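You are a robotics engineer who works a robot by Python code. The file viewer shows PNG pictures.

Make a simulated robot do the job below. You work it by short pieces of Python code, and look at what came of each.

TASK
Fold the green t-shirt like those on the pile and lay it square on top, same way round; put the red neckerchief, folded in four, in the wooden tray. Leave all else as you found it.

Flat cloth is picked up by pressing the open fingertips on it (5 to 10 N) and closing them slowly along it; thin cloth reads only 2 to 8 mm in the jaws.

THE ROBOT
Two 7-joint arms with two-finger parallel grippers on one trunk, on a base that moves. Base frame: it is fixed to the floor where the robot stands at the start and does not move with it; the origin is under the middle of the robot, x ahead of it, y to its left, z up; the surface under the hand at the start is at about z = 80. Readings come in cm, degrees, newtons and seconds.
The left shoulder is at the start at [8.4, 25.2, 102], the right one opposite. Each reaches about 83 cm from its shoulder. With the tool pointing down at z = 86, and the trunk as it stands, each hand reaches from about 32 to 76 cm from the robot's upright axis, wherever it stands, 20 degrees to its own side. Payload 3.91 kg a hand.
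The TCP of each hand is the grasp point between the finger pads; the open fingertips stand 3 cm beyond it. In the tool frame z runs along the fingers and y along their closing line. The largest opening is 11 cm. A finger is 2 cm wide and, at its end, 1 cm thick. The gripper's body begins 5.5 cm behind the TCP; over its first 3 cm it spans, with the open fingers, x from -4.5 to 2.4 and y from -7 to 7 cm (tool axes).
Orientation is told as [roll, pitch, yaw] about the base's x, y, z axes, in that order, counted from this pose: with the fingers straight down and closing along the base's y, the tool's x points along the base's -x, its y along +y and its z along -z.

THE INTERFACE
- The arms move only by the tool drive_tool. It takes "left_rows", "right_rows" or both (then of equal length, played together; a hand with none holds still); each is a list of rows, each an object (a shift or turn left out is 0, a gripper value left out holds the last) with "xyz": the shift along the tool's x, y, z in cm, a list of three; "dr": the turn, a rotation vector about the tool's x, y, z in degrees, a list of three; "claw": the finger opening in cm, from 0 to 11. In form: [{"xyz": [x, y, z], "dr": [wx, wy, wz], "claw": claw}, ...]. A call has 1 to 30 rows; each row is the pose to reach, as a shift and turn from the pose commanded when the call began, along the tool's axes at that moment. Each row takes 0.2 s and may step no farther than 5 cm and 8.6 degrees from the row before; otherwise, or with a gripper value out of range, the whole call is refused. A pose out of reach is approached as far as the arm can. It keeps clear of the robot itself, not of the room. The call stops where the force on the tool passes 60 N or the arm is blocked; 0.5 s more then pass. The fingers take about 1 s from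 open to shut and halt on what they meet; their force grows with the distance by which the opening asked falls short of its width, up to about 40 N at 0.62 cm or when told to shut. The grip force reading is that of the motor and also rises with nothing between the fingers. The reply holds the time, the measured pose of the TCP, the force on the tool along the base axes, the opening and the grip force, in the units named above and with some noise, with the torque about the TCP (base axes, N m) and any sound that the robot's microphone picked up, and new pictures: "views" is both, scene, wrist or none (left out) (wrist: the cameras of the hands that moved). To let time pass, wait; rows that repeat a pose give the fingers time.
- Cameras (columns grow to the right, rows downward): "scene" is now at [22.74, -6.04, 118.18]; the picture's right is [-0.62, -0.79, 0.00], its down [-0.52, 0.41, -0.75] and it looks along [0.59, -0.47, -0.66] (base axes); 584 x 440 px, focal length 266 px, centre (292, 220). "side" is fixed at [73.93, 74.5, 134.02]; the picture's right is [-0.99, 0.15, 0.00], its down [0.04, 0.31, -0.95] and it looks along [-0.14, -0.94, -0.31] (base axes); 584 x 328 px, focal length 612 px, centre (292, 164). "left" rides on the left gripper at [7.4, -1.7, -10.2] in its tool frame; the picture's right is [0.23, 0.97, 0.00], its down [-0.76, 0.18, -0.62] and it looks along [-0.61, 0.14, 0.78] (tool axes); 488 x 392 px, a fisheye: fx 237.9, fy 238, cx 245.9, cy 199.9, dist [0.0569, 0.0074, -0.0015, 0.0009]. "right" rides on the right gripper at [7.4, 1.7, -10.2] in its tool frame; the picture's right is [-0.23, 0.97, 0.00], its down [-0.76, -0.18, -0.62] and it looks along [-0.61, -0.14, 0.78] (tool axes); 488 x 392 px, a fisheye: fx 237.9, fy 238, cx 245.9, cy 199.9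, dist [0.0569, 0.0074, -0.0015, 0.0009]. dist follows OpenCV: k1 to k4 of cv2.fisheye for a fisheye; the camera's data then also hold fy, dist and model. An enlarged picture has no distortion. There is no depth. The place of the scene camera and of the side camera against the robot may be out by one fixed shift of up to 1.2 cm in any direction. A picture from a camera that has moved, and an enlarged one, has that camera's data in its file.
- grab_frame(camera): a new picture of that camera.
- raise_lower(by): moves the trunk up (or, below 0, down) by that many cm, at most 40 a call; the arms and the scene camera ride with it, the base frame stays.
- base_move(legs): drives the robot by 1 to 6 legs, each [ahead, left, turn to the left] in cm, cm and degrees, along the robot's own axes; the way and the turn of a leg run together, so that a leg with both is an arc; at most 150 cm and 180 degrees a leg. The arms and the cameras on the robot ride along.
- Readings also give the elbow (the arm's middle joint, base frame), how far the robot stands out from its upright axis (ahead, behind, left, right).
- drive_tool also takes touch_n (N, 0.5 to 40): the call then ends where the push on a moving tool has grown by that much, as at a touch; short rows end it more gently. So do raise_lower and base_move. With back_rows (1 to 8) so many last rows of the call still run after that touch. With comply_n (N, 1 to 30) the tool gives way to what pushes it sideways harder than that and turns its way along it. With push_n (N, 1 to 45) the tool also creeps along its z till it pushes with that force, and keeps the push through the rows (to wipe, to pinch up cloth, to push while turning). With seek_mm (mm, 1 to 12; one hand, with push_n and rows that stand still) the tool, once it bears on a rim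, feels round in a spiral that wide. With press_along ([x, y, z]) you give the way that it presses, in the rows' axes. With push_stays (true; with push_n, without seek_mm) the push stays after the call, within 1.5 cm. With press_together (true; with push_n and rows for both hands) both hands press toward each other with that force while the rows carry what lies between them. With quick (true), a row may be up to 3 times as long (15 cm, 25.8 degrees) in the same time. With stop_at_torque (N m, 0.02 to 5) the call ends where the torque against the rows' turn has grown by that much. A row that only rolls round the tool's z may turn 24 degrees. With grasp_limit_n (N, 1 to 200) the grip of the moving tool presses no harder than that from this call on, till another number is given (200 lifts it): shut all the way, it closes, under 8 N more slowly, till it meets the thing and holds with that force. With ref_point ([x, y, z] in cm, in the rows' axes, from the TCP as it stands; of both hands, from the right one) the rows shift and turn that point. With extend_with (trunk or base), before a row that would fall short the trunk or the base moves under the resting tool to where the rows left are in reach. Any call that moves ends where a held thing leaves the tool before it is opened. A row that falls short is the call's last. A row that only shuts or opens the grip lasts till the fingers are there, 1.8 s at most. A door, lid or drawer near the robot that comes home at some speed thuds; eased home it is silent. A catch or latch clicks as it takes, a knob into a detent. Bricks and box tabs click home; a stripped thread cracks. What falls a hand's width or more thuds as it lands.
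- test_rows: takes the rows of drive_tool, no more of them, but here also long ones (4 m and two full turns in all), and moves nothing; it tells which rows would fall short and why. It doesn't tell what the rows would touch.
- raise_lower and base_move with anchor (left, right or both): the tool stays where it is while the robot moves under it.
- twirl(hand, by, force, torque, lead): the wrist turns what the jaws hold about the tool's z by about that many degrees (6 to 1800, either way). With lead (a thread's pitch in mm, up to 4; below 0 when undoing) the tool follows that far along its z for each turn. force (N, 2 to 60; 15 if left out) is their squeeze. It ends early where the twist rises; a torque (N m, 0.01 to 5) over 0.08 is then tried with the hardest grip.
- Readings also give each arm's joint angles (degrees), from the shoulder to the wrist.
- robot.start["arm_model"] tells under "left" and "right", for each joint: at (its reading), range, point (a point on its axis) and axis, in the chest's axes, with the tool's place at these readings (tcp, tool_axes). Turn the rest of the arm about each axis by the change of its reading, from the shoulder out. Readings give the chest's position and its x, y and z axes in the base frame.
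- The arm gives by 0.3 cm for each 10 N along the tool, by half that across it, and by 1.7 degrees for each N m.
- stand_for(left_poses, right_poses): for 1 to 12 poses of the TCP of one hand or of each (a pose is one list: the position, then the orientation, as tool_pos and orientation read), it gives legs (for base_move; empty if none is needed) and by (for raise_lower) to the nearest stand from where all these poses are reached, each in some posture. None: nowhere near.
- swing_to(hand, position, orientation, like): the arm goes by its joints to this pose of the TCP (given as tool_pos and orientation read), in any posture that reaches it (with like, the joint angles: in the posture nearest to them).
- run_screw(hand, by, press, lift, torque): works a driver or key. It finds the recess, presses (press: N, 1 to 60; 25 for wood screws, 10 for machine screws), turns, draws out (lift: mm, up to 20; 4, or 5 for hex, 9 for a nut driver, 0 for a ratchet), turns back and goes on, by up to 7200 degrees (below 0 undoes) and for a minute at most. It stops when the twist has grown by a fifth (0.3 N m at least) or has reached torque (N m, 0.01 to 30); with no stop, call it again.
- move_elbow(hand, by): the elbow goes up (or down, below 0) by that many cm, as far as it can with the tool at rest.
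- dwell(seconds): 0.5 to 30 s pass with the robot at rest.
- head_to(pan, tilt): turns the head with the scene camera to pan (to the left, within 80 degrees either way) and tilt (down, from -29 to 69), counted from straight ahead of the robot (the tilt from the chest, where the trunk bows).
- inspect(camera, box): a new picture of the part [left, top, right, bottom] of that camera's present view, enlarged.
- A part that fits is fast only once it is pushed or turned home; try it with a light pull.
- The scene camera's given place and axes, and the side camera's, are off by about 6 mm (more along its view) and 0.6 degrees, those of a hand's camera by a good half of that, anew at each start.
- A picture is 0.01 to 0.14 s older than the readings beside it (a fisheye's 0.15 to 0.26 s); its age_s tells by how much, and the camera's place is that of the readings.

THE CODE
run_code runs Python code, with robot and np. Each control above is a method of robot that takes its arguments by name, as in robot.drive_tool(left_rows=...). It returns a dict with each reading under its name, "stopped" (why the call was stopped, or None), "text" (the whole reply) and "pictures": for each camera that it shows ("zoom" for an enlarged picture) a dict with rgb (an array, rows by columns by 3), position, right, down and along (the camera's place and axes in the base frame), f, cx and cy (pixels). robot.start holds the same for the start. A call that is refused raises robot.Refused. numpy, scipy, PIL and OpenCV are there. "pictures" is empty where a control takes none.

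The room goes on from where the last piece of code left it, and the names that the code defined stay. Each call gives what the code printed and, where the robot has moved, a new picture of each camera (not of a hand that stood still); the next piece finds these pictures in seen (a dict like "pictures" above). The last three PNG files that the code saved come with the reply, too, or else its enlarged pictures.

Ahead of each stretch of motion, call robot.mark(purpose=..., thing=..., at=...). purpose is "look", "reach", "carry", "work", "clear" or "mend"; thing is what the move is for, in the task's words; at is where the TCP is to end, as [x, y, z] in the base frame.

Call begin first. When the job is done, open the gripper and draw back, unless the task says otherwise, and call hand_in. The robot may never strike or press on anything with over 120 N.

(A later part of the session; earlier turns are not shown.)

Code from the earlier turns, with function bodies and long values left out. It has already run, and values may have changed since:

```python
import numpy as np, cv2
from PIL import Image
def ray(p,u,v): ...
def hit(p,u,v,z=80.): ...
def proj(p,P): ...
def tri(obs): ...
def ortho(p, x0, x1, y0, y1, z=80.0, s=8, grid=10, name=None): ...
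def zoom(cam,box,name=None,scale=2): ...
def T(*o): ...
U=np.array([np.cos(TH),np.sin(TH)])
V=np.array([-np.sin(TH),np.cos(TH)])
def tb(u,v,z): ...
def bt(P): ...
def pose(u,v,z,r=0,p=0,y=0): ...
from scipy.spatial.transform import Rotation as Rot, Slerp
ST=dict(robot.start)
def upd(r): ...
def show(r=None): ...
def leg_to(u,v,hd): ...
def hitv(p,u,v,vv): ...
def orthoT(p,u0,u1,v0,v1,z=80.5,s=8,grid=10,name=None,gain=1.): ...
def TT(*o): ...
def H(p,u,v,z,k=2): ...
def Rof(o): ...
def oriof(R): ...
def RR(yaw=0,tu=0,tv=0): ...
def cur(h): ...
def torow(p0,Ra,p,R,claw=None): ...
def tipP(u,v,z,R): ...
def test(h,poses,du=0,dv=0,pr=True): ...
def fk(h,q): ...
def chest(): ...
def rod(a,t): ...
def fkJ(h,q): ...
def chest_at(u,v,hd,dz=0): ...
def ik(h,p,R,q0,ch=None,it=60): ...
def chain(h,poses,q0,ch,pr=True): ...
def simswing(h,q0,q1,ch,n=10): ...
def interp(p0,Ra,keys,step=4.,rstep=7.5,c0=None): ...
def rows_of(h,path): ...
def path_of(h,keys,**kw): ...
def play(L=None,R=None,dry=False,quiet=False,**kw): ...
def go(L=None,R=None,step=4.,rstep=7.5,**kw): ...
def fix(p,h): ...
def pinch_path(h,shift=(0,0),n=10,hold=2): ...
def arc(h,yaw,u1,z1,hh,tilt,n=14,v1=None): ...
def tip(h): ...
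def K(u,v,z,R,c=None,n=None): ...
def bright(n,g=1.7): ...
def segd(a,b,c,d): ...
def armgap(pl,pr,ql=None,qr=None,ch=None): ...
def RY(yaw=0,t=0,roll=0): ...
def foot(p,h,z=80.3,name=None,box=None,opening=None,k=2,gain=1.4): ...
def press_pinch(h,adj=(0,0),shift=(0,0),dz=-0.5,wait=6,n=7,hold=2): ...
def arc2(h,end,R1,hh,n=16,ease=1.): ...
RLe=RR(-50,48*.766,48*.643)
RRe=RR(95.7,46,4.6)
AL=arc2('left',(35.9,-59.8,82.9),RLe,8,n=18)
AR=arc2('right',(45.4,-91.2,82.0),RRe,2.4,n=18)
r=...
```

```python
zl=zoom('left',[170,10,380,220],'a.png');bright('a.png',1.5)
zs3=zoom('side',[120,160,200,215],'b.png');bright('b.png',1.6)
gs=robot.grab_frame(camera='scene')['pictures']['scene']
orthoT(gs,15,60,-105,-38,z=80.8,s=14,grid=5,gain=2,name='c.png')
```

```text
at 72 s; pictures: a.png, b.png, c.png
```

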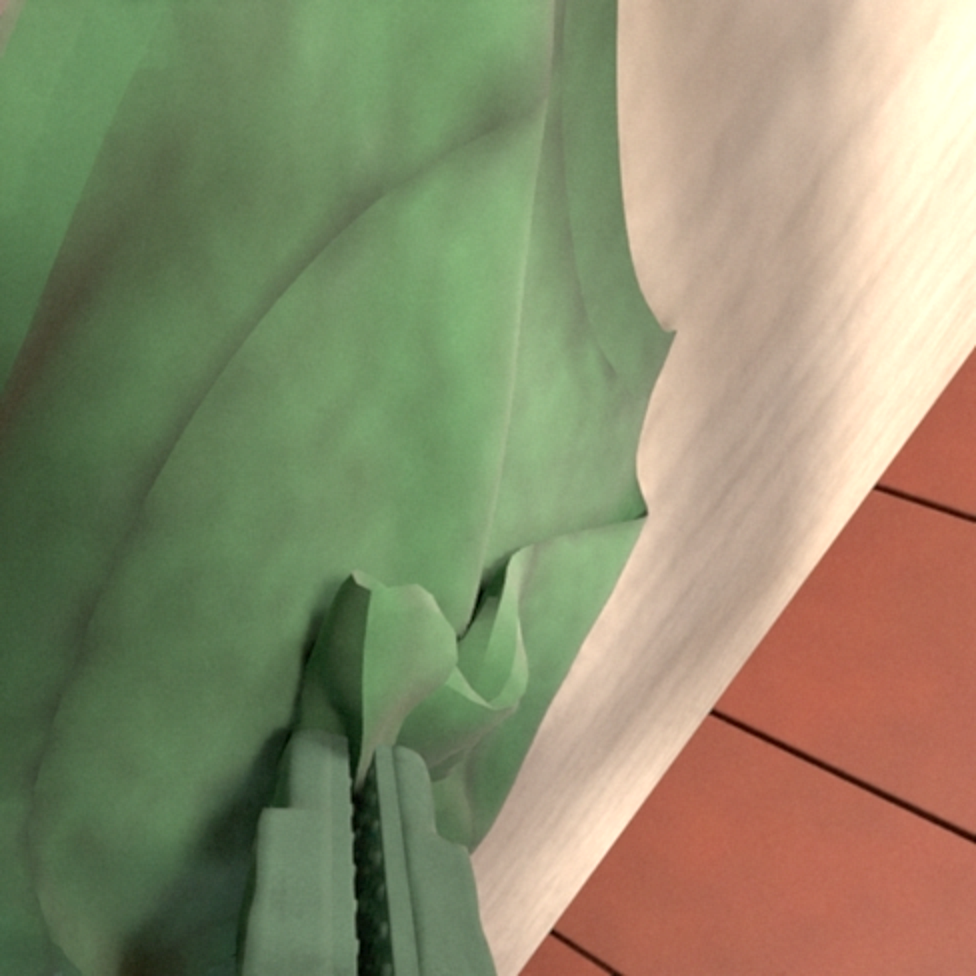

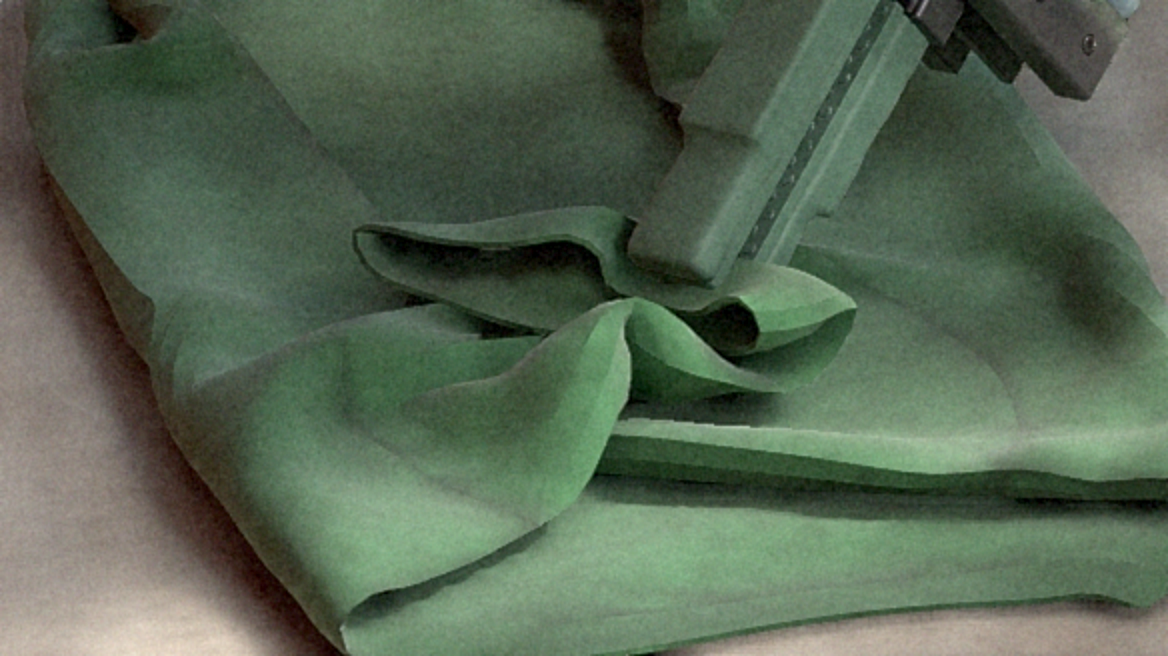

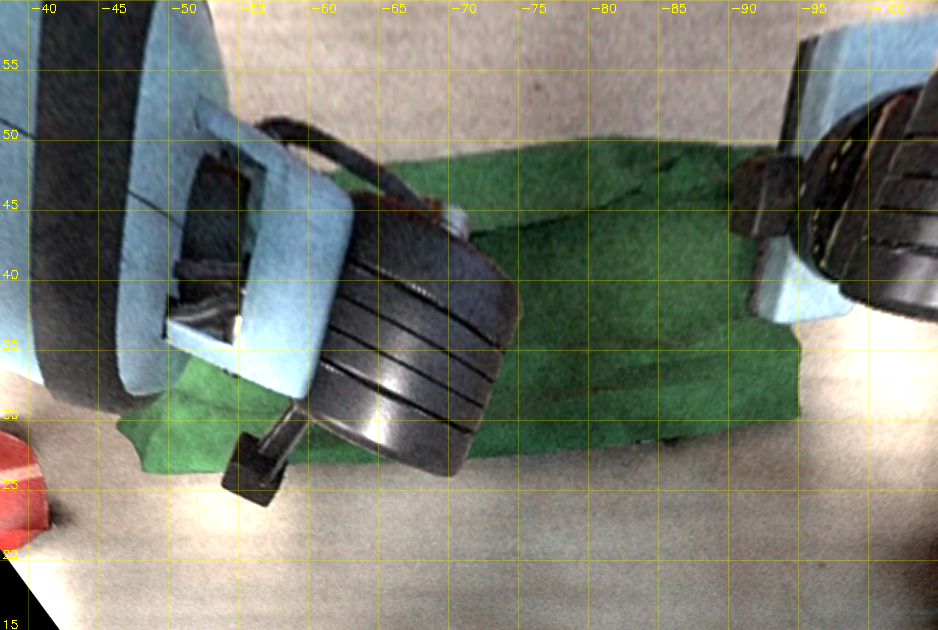

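```python
R2=RR(-82,30,22)
kL=[K(33.5,-60.5,84.0,RR(-66,33,26),None,4),K(31.6,-61,82.8,R2,None,4)]
r=go(kL,dry=True)
if 'every row' in r['text']:
    robot.mark(purpose='work',thing='green t-shirt (lay the far sleeve straight)',at=kL[-1][0].tolist())
    r=go(kL)
    zs3=zoom('side',[110,150,220,222],'b.png');bright('b.png',1.6)
    zl=zoom('left',[150,10,400,240],'a.png');bright('a.png',1.5)
    gs=robot.grab_frame(camera='scene')['pictures']['scene']
    orthoT(gs,15,60,-105,-38,z=80.8,s=14,grid=5,gain=2,name='c.png')
```

```text
8 rows: every row is in reach
t 73.7 stopped None
left uvz [ 30.12 -62.08  85.25] ori [33.7, 16.6, -66.9] F [-0.2, 1.0, -0.3] open 0.34 grip 39.9 q [147.0, 18.5, -113.5, 131.5, 75.3, -95.4, 29.4]
right uvz [ 43.17 -91.46  83.64] ori [-45.9, 0.2, 105.3] F [-0.1, -0.1, 0.6] open 0.28 grip 32.7 q [116.8, 47.1, -91.2, 125.1, 36.7, -75.9, -10.6]
base uv [-12.6 -74.6] 9.5 chest [45.11, -90.38, 103.27] bow 34.0
TEXT ["left joints allow a turn about the tool's z of: [200.0, -150.0]"]
at 74 s; pictures: scene, left, side, b.png, a.png, c.png
```

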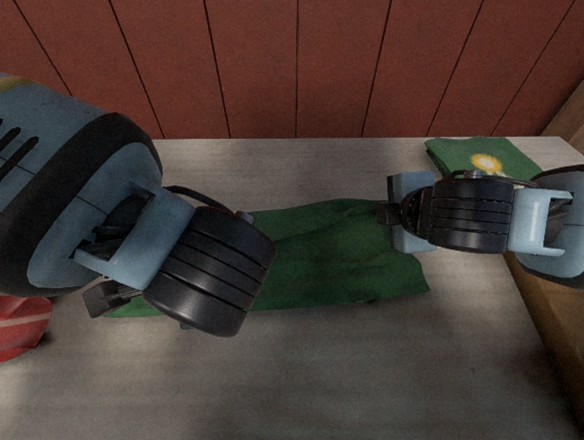

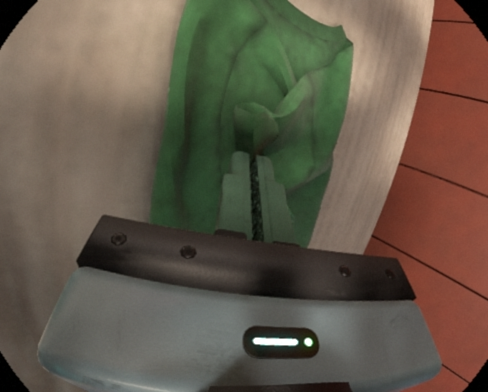

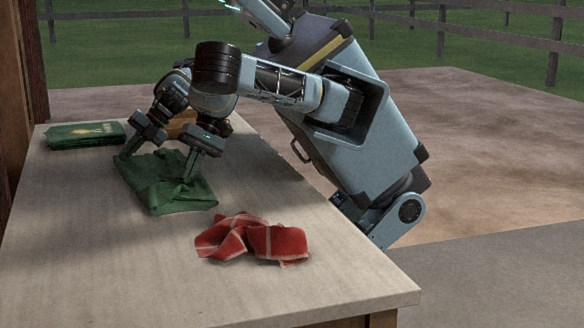

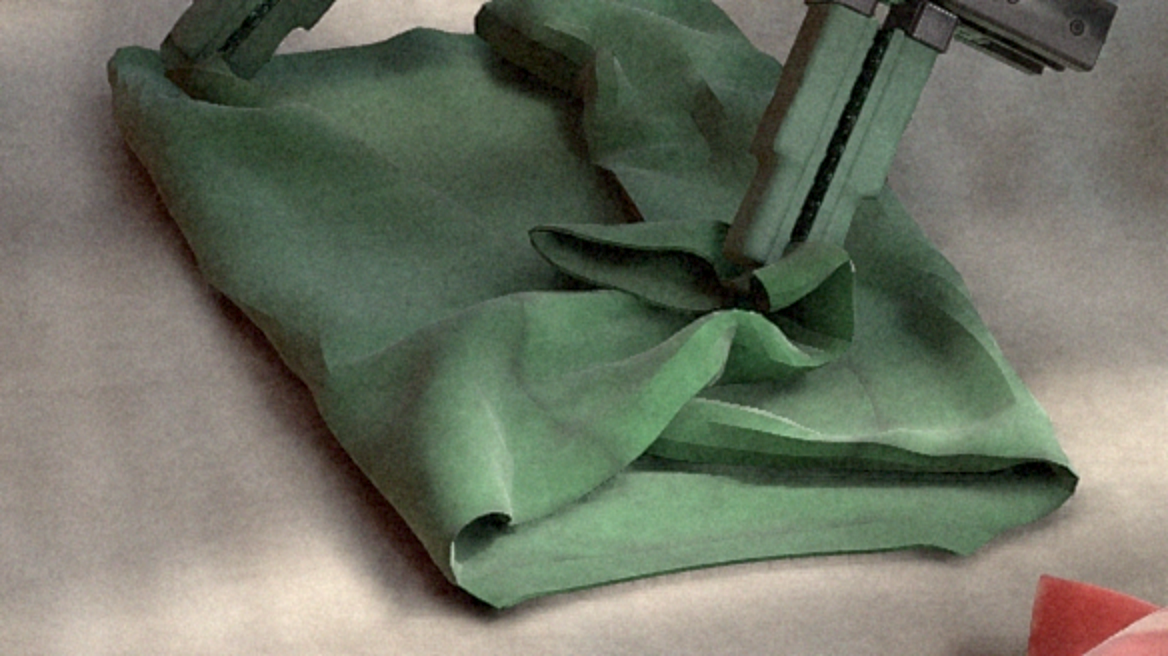

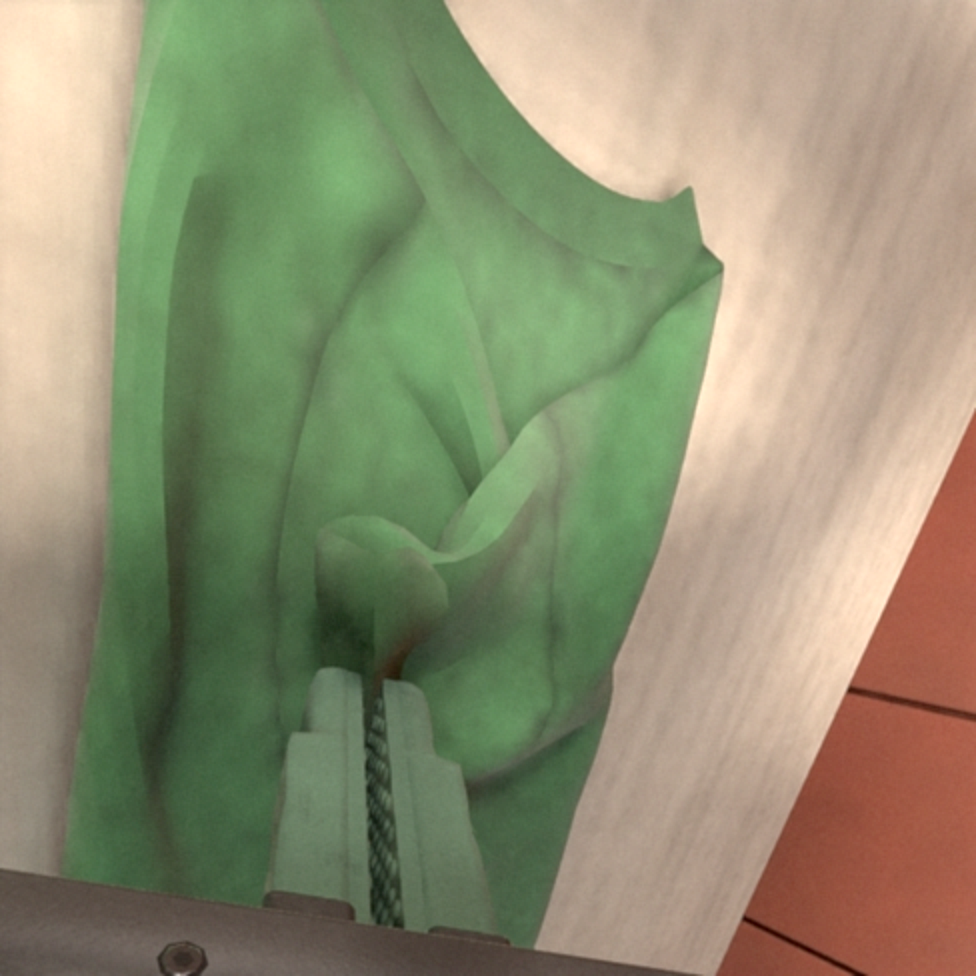

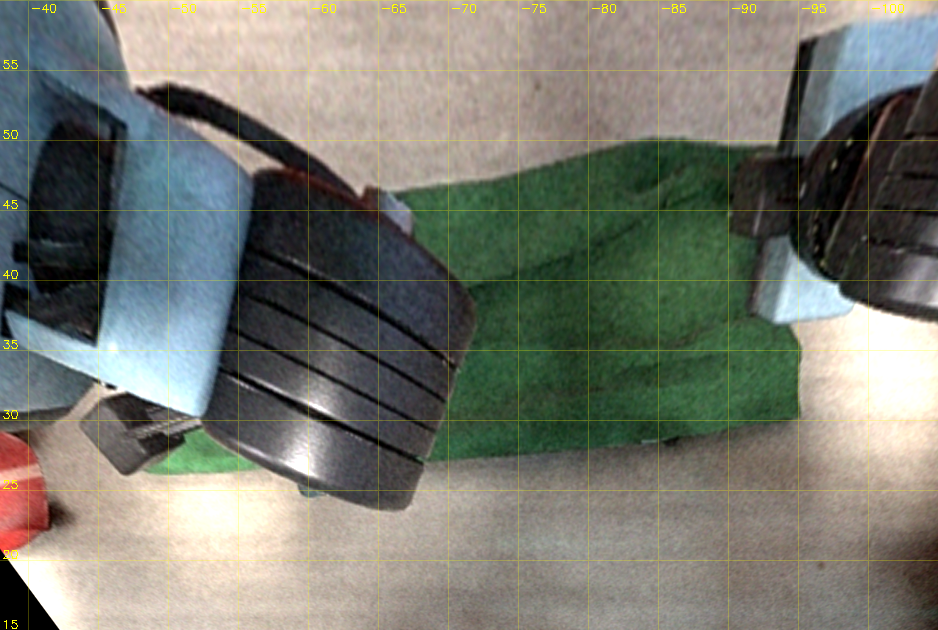

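```python
Rb=RR(-121,5,0)
kL=[K(36,-60,88,RR(-95,24,14),None,3),K(44,-58.8,91.3,RR(-112,12,5),None,4),K(52.5,-58,89.3,Rb,None,4)]
kR=[K(46.2,-91.1,83.2,RR(95.7,36,3.6),None,3),K(48,-90.9,84.2,RR(95.7,26,2.6),None,4),K(49.8,-90.7,84.0,RR(95.7,18,1.8),None,4)]
r=go(kL,kR,dry=True)
if 'every row' in r['text']:
    robot.mark(purpose='mend',thing='green t-shirt (lift the far flap to untwist the sleeve)',at=kL[-1][0].tolist())
    r=go(kL,kR)
    zs3=zoom('side',[70,120,230,222],'b.png');bright('b.png',1.6)
    zc=zoom('scene',[85,140,455,345],'a.png');bright('a.png')
```

```text
11 rows: every row is in reach
t 76.8 stopped None
left uvz [ 52.29 -58.06  92.19] ori [4.2, 2.6, -111.4] F [-0.1, -0.2, 0.0] open 0.31 grip 40.0 q [140.3, 23.4, -101.6, 68.7, 101.8, -86.9, -77.2]
right uvz [ 48.87 -90.75  86.89] ori [-18.2, -0.1, 105.5] F [0.1, -0.3, 0.0] open 0.28 grip 32.3 q [124.5, 34.7, -85.1, 94.2, 75.7, -83.9, -36.1]
base uv [-12.6 -74.6] 9.5 chest [45.12, -90.38, 103.23] bow 34.0
TEXT ["left joints allow a turn about the tool's z of: [90.0, -260.0]", "right joints allow a turn about the tool's z of: [210.0, -130.0]"]
at 77 s; pictures: scene, right, left, side, b.png, a.png
```

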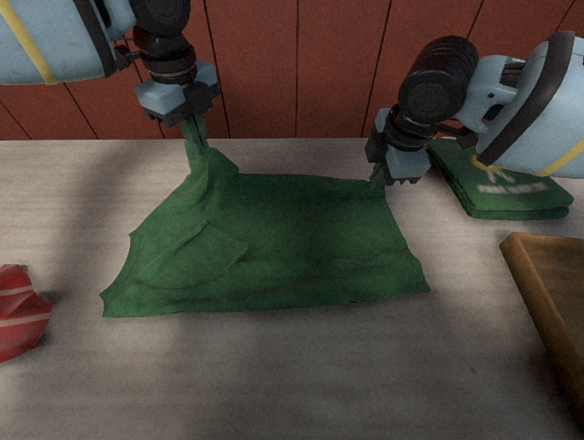

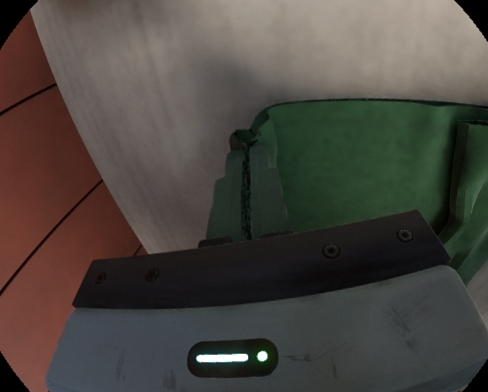

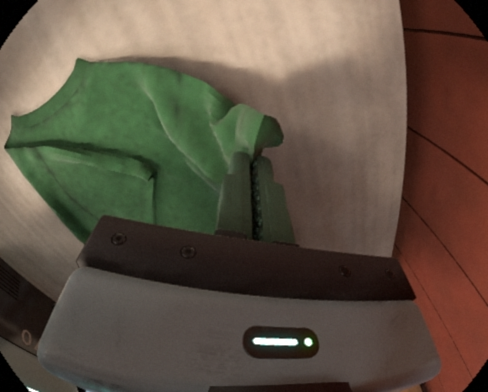

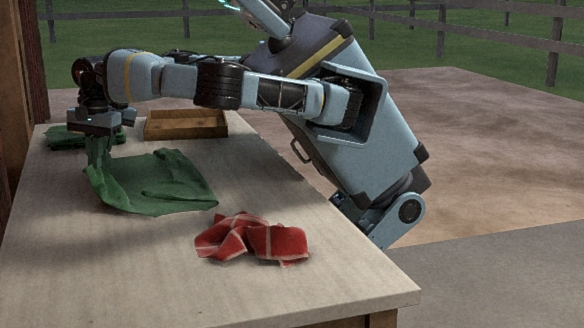

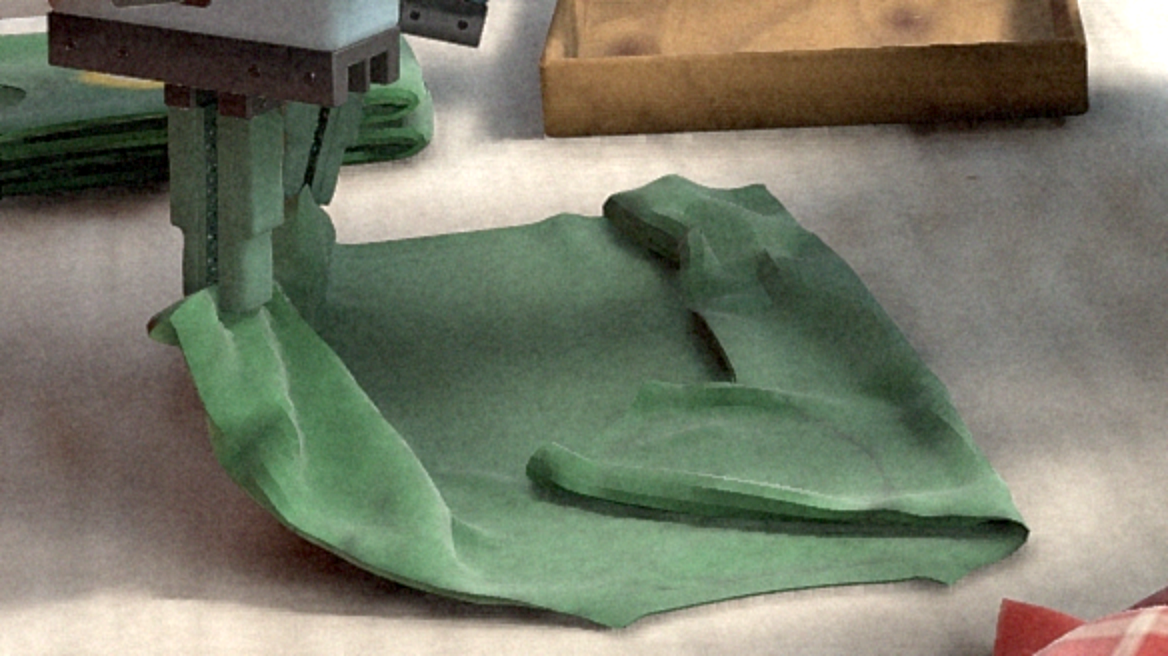

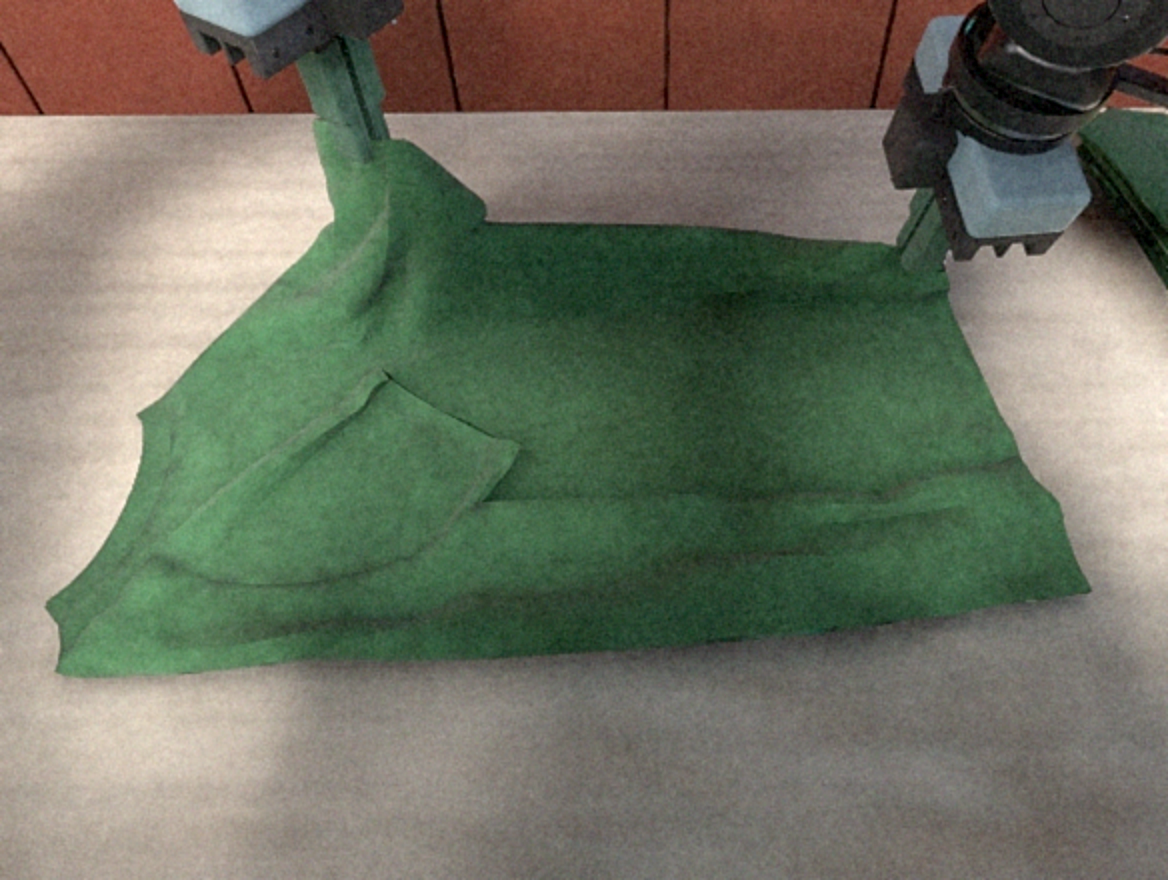

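```python
def spline(h,keys,n):
    from scipy.interpolate import CubicSpline
    p,R=cur(h);P=[p+3*R[:,2]]+[k[0]+3*k[1][:,2] for k in keys];Rs=[R]+[k[1] for k in keys]
    cs=[ST[h+'_opening']]+[k[2] for k in keys]
    d=np.r_[0,np.cumsum([max(np.linalg.norm(P[i+1]-P[i]),np.degrees(Rot.from_matrix(Rs[i].T@Rs[i+1]).magnitude())*.5,.5) for i in range(len(keys))])]
    from scipy.interpolate import PchipInterpolator as PC
    S=PC(d,np.array(P));sl=Slerp(d,Rot.from_matrix(Rs));out=[]
    for s in np.linspace(0,d[-1],n+1)[1:]:
        s=min(s,d[-1]);Rn=sl(s).as_matrix();c=None if cs[-1] is None else float(np.interp(s,d,cs))
        out.append((S(s)-3*Rn[:,2],Rn,c))
    return out
AL=spline('left',[K(47,-58,90.6,RR(-121,14,2)),K(41,-58.2,88.6,RR(-119,26,6)),K(37.2,-58.4,85.3,RR(-117,32,9)),K(35.6,-58.5,82.9,RR(-116,35,12))],12)
AR=spline('right',[K(48.4,-90.8,84.1,RR(95.7,26,2.6)),K(46.6,-91,83.4,RR(95.7,38,3.8)),K(45.3,-91.2,82.0,RR(95.7,46,4.6))],12)
r=play(AL,AR,dry=True)
if 'every row' in r['text']:
    robot.mark(purpose='work',thing='green t-shirt (fold far side in)',at=AL[-1][0].tolist())
    r=play(AL,AR)
    zs3=zoom('side',[100,145,225,225],'b.png');bright('b.png',1.6)
    zl=zoom('left',[130,10,400,260],'a.png');bright('a.png',1.5)
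    gs=robot.grab_frame(camera='scene')['pictures']['scene'];gl=robot.grab_frame(camera='left')['pictures']['left']
    Image.fromarray(np.vstack([orthoT(gs,20,55,-105,-38,z=80.8,s=14,grid=5,gain=2),orthoT(fix(gl,'left'),20,55,-105,-38,z=80.8,s=14,grid=5,gain=1.4)])).save('c.png')
```

```text
12 rows: every row is in reach
t 80.3 stopped None
left uvz [ 33.79 -59.15  85.38] ori [28.1, 25.3, -99.8] F [-0.2, 1.3, -0.1] open 0.31 grip 40.4 q [145.1, 32.1, -114.0, 134.6, 61.4, -88.4, -11.1]
right uvz [ 43.14 -91.45  84.  ] ori [-46.2, 0.2, 105.2] F [-0.1, 0.0, 0.4] open 0.28 grip 32.4 q [117.2, 47.2, -91.0, 125.4, 36.9, -76.2, -10.5]
base uv [-12.6 -74.6] 9.5 chest [45.12, -90.39, 103.23] bow 34.0
TEXT ["left joints allow a turn about the tool's z of: [170.0, -200.0]", "right joints allow a turn about the tool's z of: [270.0, -200.0]"]
at 81 s; pictures: scene, right, left, side, b.png, a.png, c.png
```

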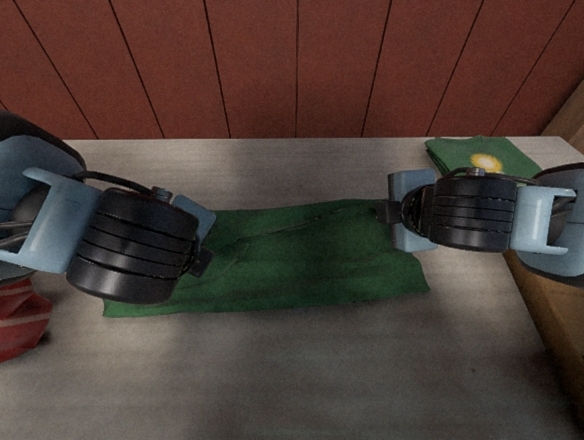

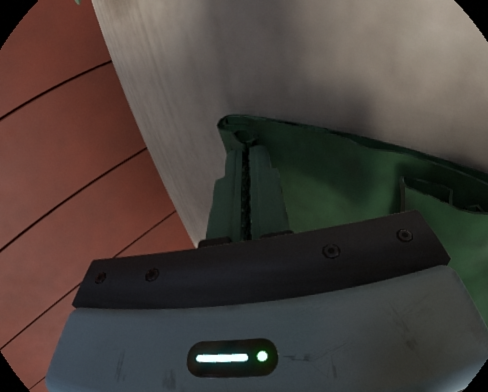

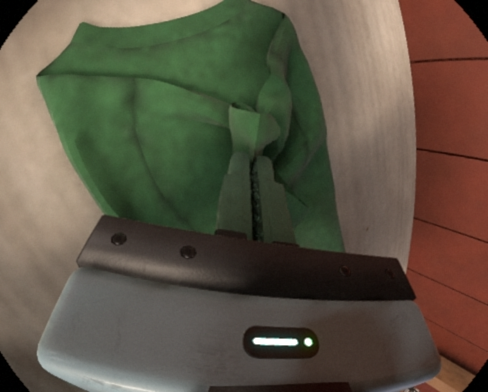

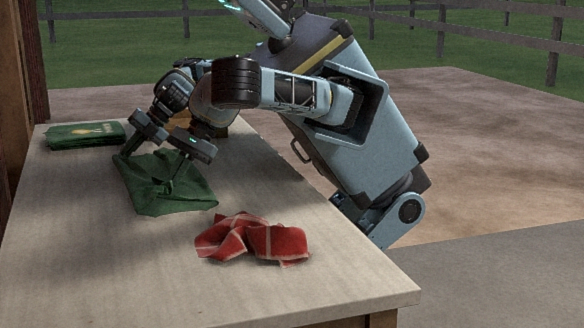

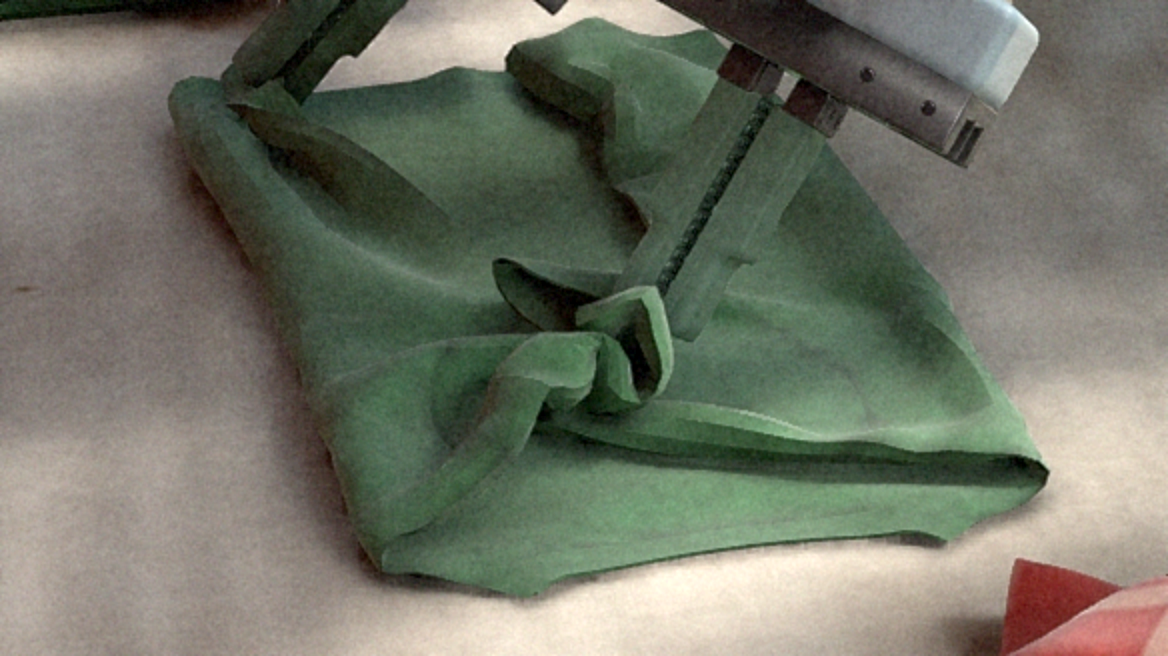

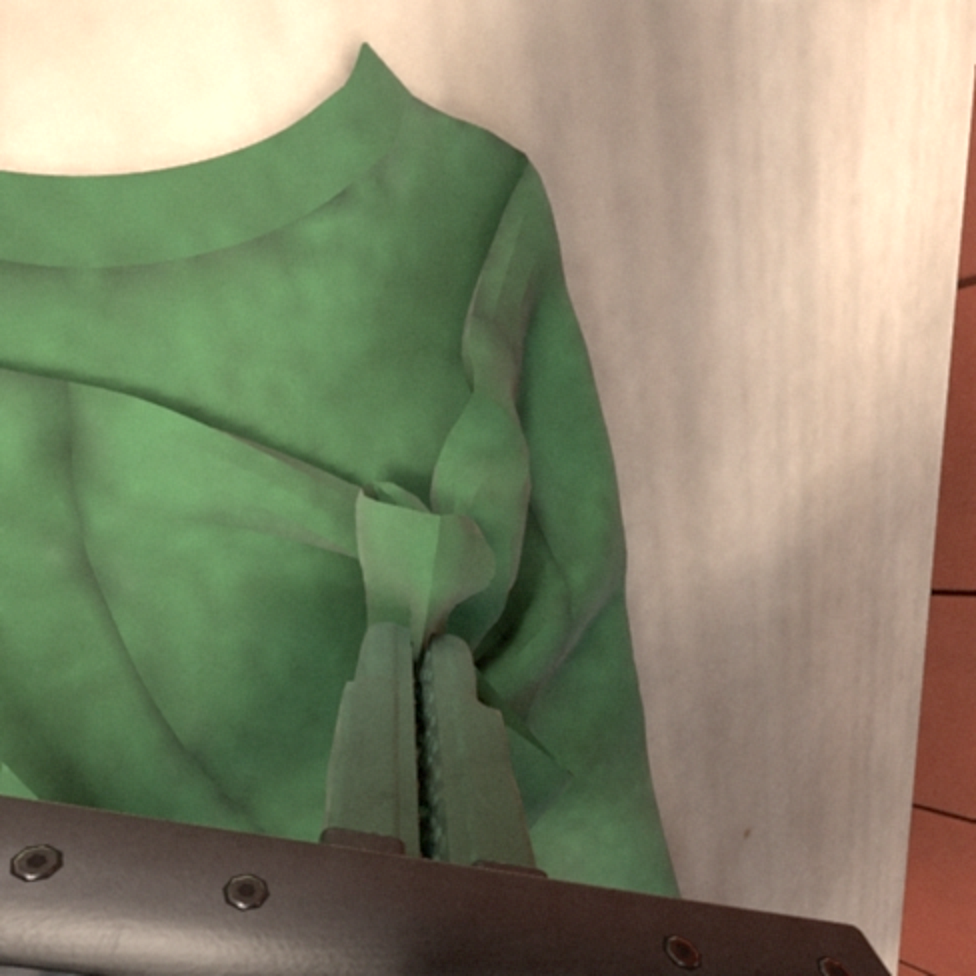

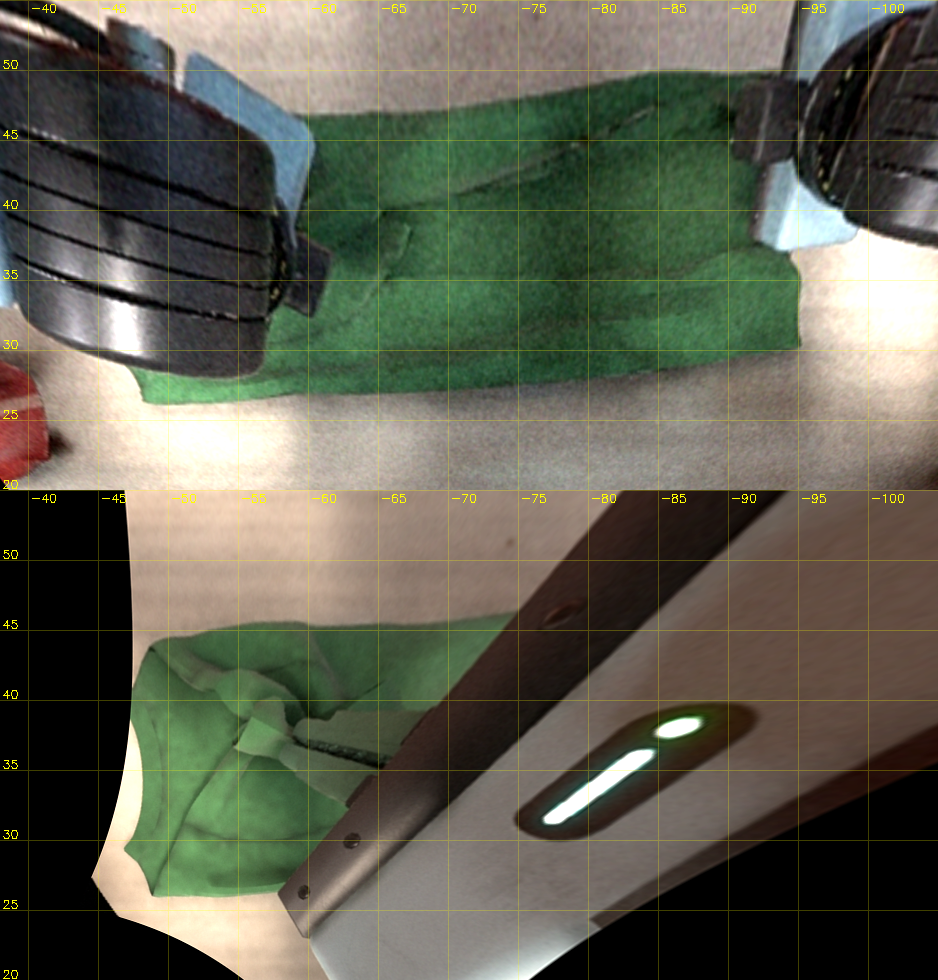

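```python
tl=tip('left');tr=tip('right');_,Rl=cur('left');_,Rr=cur('right')
def openup(h,w):
    p,R=cur(h);y=R[:,1]*np.sign(R[2,1]);return (p+y*(w-ST[h+'_opening'])/2,R,w,3)
kL=[openup('left',1.6),K(tl[0]-3.5,tl[1]-.5,85.5,RR(-110,25,5),1.6,3),K(36,-52,91,RR(-90,5,-15),1.6,6)]
kR=[openup('right',1.6),K(tr[0]-3.5,tr[1]-.3,84.5,RR(95.7,36,3),1.6,3),K(41,-84,91,RR(95,10,15),1.6,6)]
r=go(kL,kR,dry=True)
if 'every row' in r['text']:
    robot.mark(purpose='clear',thing='green t-shirt (far side)',at=kL[-1][0].tolist())
    r=go(kL,kR)
    zs3=zoom('side',[100,145,225,225],'b.png');bright('b.png',1.6)
    zc=zoom('scene',[90,170,440,340],'a.png');bright('a.png')
    zl=zoom('left',[130,10,400,260],'c.png');bright('c.png',1.5)
```

```text
12 rows: every row is in reach
t 83.4 stopped None
left uvz [ 35.79 -51.12  93.84] ori [5.2, -15.0, -81.1] F [0.3, -0.1, 0.1] open 1.62 grip 0.1 q [146.8, 58.5, -99.4, 114.6, 108.8, -78.7, -34.7]
right uvz [ 40.42 -84.84  93.96] ori [-11.7, -14.4, 106.3] F [0.0, -0.5, -0.3] open 1.57 grip 0.0 q [127.7, 35.9, -76.9, 105.3, 92.2, -85.7, -25.0]
base uv [-12.6 -74.6] 9.5 chest [45.1, -90.4, 103.29] bow 34.0
TEXT ["left joints allow a turn about the tool's z of: [140.0, -210.0]", "right joints allow a turn about the tool's z of: [200.0, -140.0]"]
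at 83 s; pictures: scene, right, left, side, b.png, a.png, c.png
```

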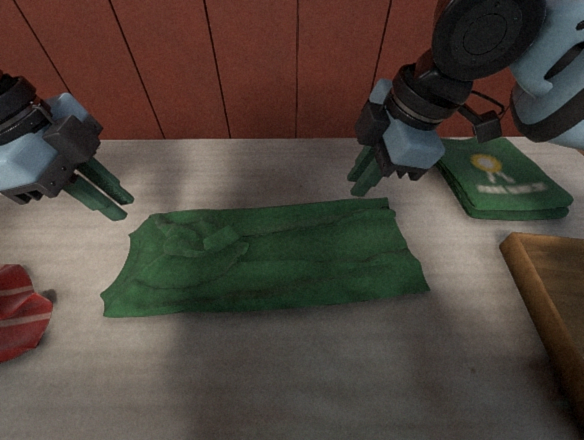

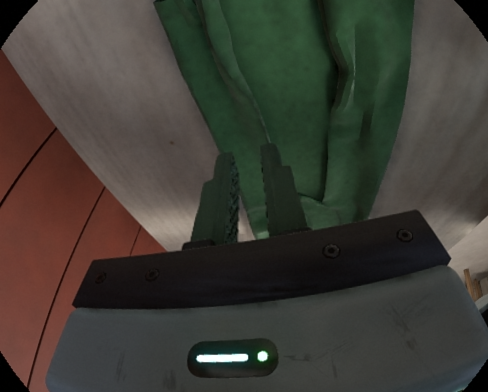

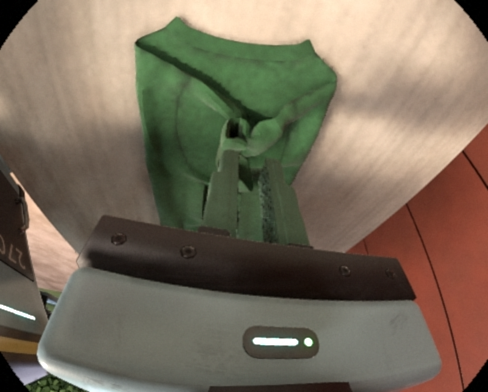

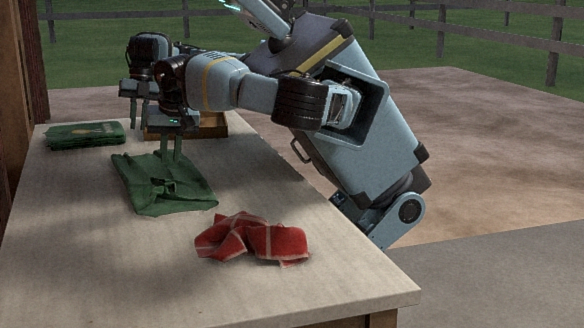

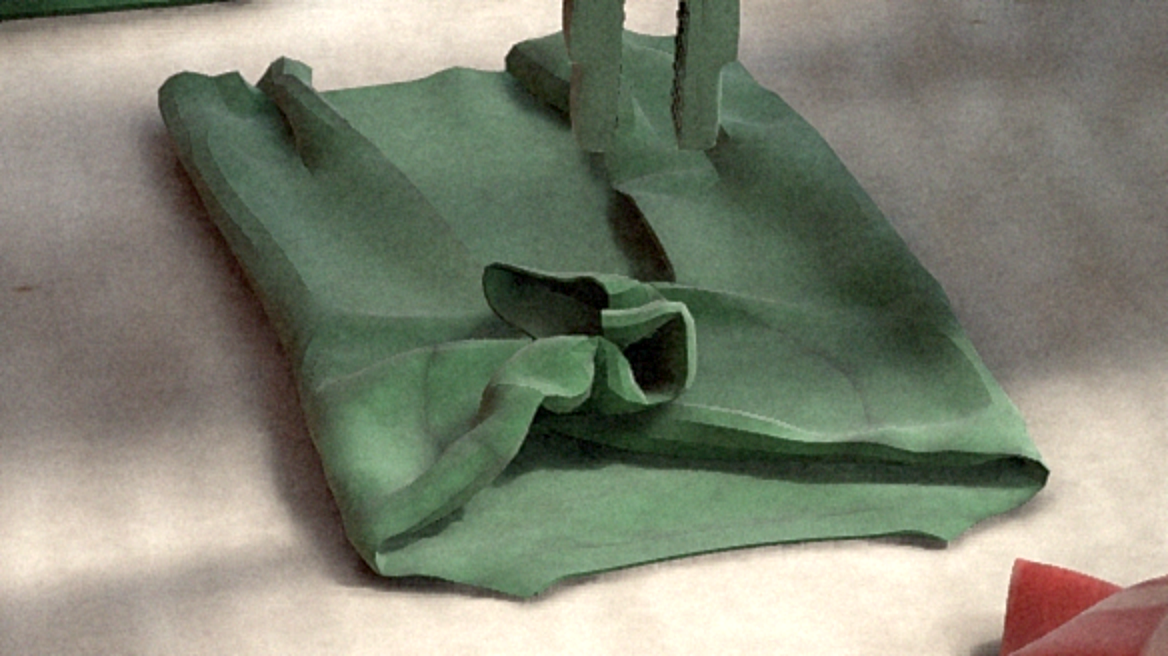

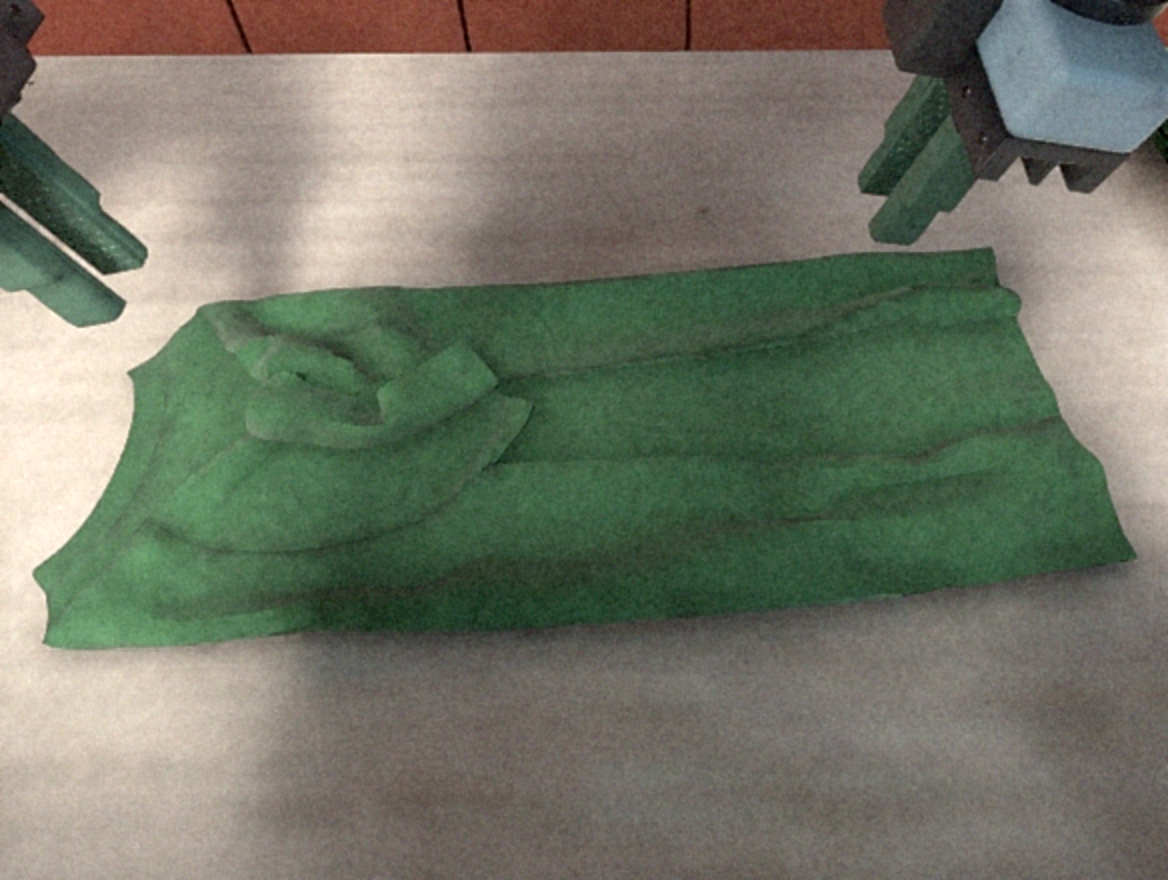

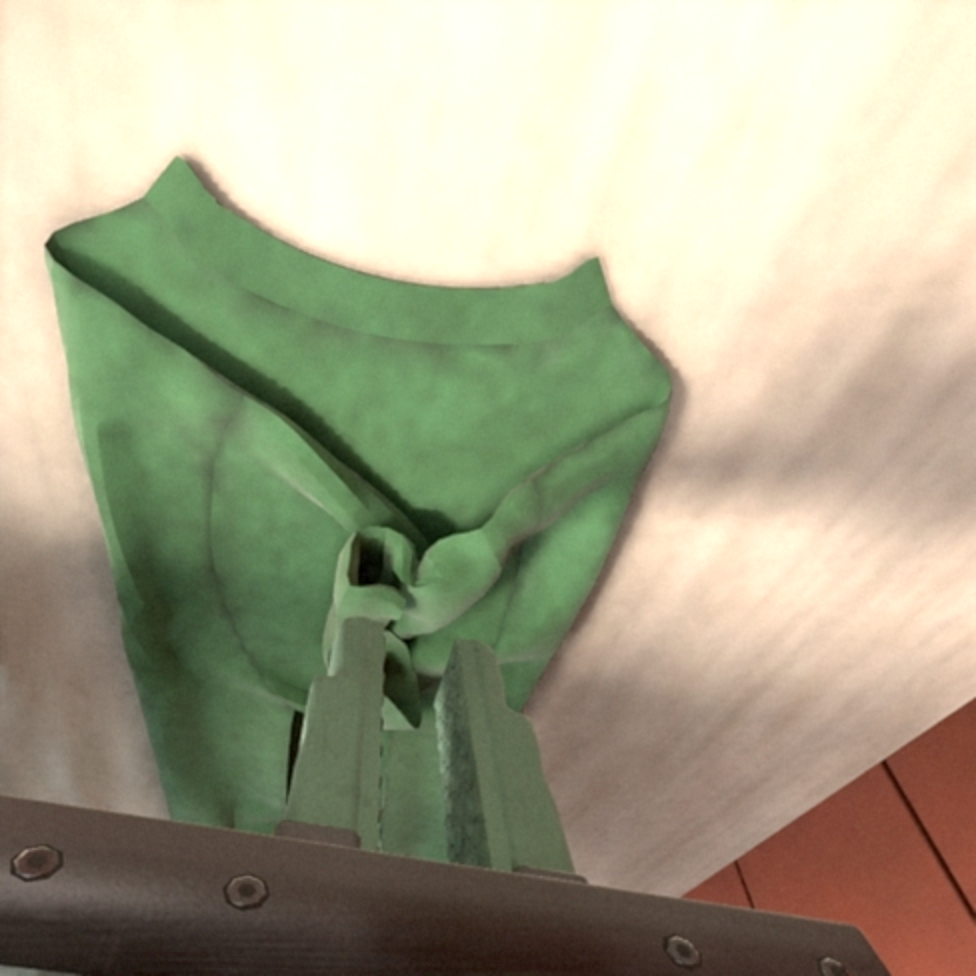

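```python
S11=dict(seen)
a=orthoT(zc,22,52,-75,-42,z=81.5,s=22,grid=5,gain=2);b=orthoT(fix(zl,'left'),22,52,-75,-42,z=81.5,s=22,grid=5,gain=1.5)
Image.fromarray(np.hstack([a,b])).save('a.png')
RLp=RR(-90,0,-32);RRs=RR(90,0,25)
armgap(K(43.3,-52,81,RLp),K(43,-60,82.4,RRs))
armgap(K(43.3,-52,81,RLp),K(25,-61,82.0,RRs))
```

```text
err 0.0 0.0 [119.  55. -87.  93. 113. -70. -57.] [119.  -0. -81.  69.  91. -73. -23.] fore-fore 29.1 foreL-handR 25.1 handL-foreR 26.0 hand-hand 11.0
err 0.0 0.0 [119.  55. -87.  93. 113. -70. -57.] [118.   7. -85. 110.  80. -72.  14.] fore-fore 35.2 foreL-handR 31.9 handL-foreR 32.3 hand-hand 21.8
at 83 s; pictures: a.png
```

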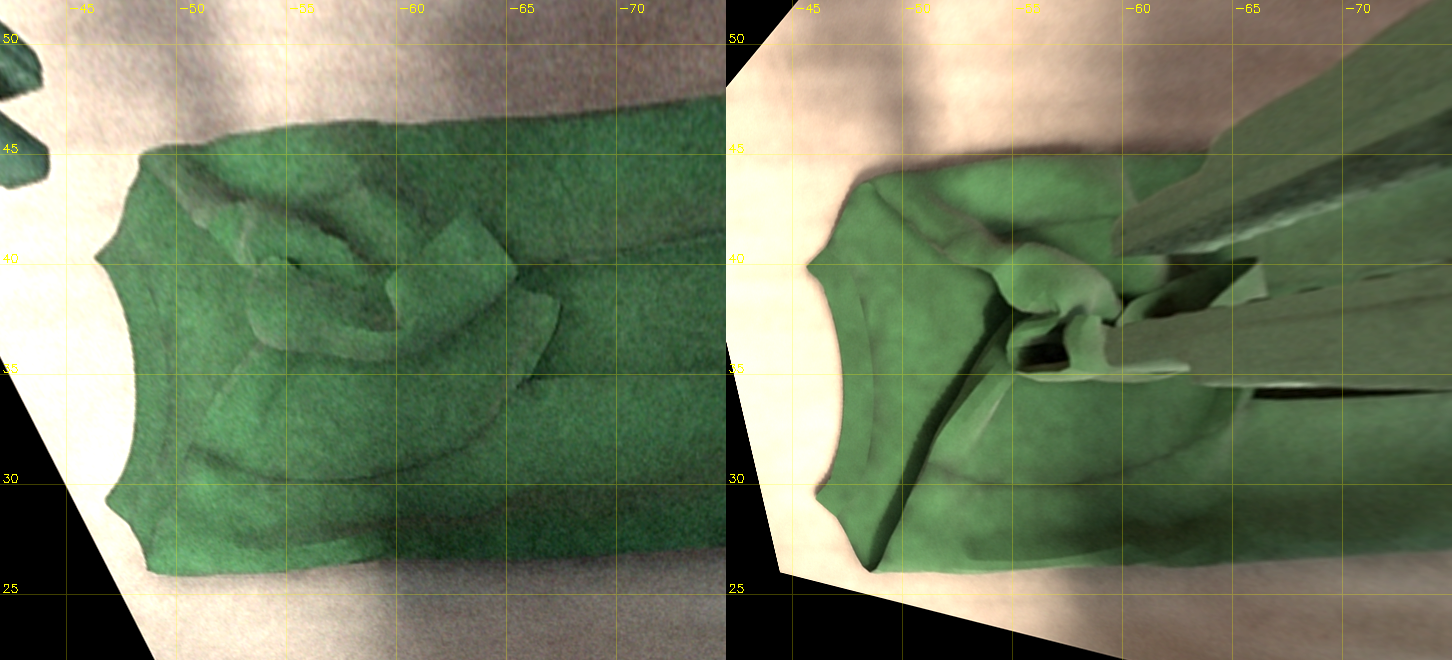

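```python
kL=[K(42.5,-51,86,RR(-88,0,-28),0.3,5),K(43.4,-52.6,82.0,RLp,0.3,3)]
kR=[K(42.6,-63,87.5,RRs,0.3,6),K(42.8,-60.5,84.5,RRs,0.3,2)]
r=go(kL,kR,dry=True)
if 'every row' in r['text']:
    robot.mark(purpose='work',thing='green t-shirt (pin the far fold and smooth the sleeve)',at=kL[-1][0].tolist())
    r=go(kL,kR,quiet=True)
    p,R=cur('left');r=play(L=[(p,R,None)]*6,push_n=7,push_stays=True,quiet=True);print(tip('left'),ST['left_force'])
    kR=[K(42.6,-60,82.4,RRs,None,3),K(36,-60.2,82.2,RRs,None,7),K(27,-61,82.0,RRs,None,9),K(24.5,-62,85,RRs,None,3)]
    robot.mark(purpose='work',thing='green t-shirt (smooth the far sleeve)',at=kR[-1][0].tolist())
    r=go(None,kR)
    zs3=zoom('side',[100,145,225,225],'b.png');bright('b.png',1.6)
    zl=zoom('left',[0,60,260,320],'c.png');bright('c.png',1.5)
```

```text
8 rows: every row is in reach
TEXT ["left joints allow a turn about the tool's z of: [120.0, -250.0]", "right joints allow a turn about the tool's z of: [190.0, -150.0]"]
TEXT ["left joints allow a turn about the tool's z of: [120.0, -250.0]"]
[ 43.42516064 -53.45362121  80.79863811] [-0.2, 1.4, 4.1]
t 92.0 stopped None
left uvz [ 43.48 -52.02  83.28] ori [0.0, -32.2, -80.4] F [-1.2, 1.9, 8.2] open 0.31 grip 0.1 q [126.6, 53.1, -97.7, 93.2, 117.8, -64.5, -57.7]
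right uvz [ 24.49 -63.28  87.73] ori [0.2, -25.1, 99.7] F [0.1, 0.0, 0.0] open 0.31 grip 0.1 q [121.3, 8.2, -82.3, 112.6, 83.8, -73.5, 14.6]
base uv [-12.6 -74.6] 9.5 chest [45.08, -90.39, 103.31] bow 34.0
TEXT ["right joints allow a turn about the tool's z of: [160.0, -180.0]"]
at 94 s; pictures: scene, right, left, side, b.png, c.png
```

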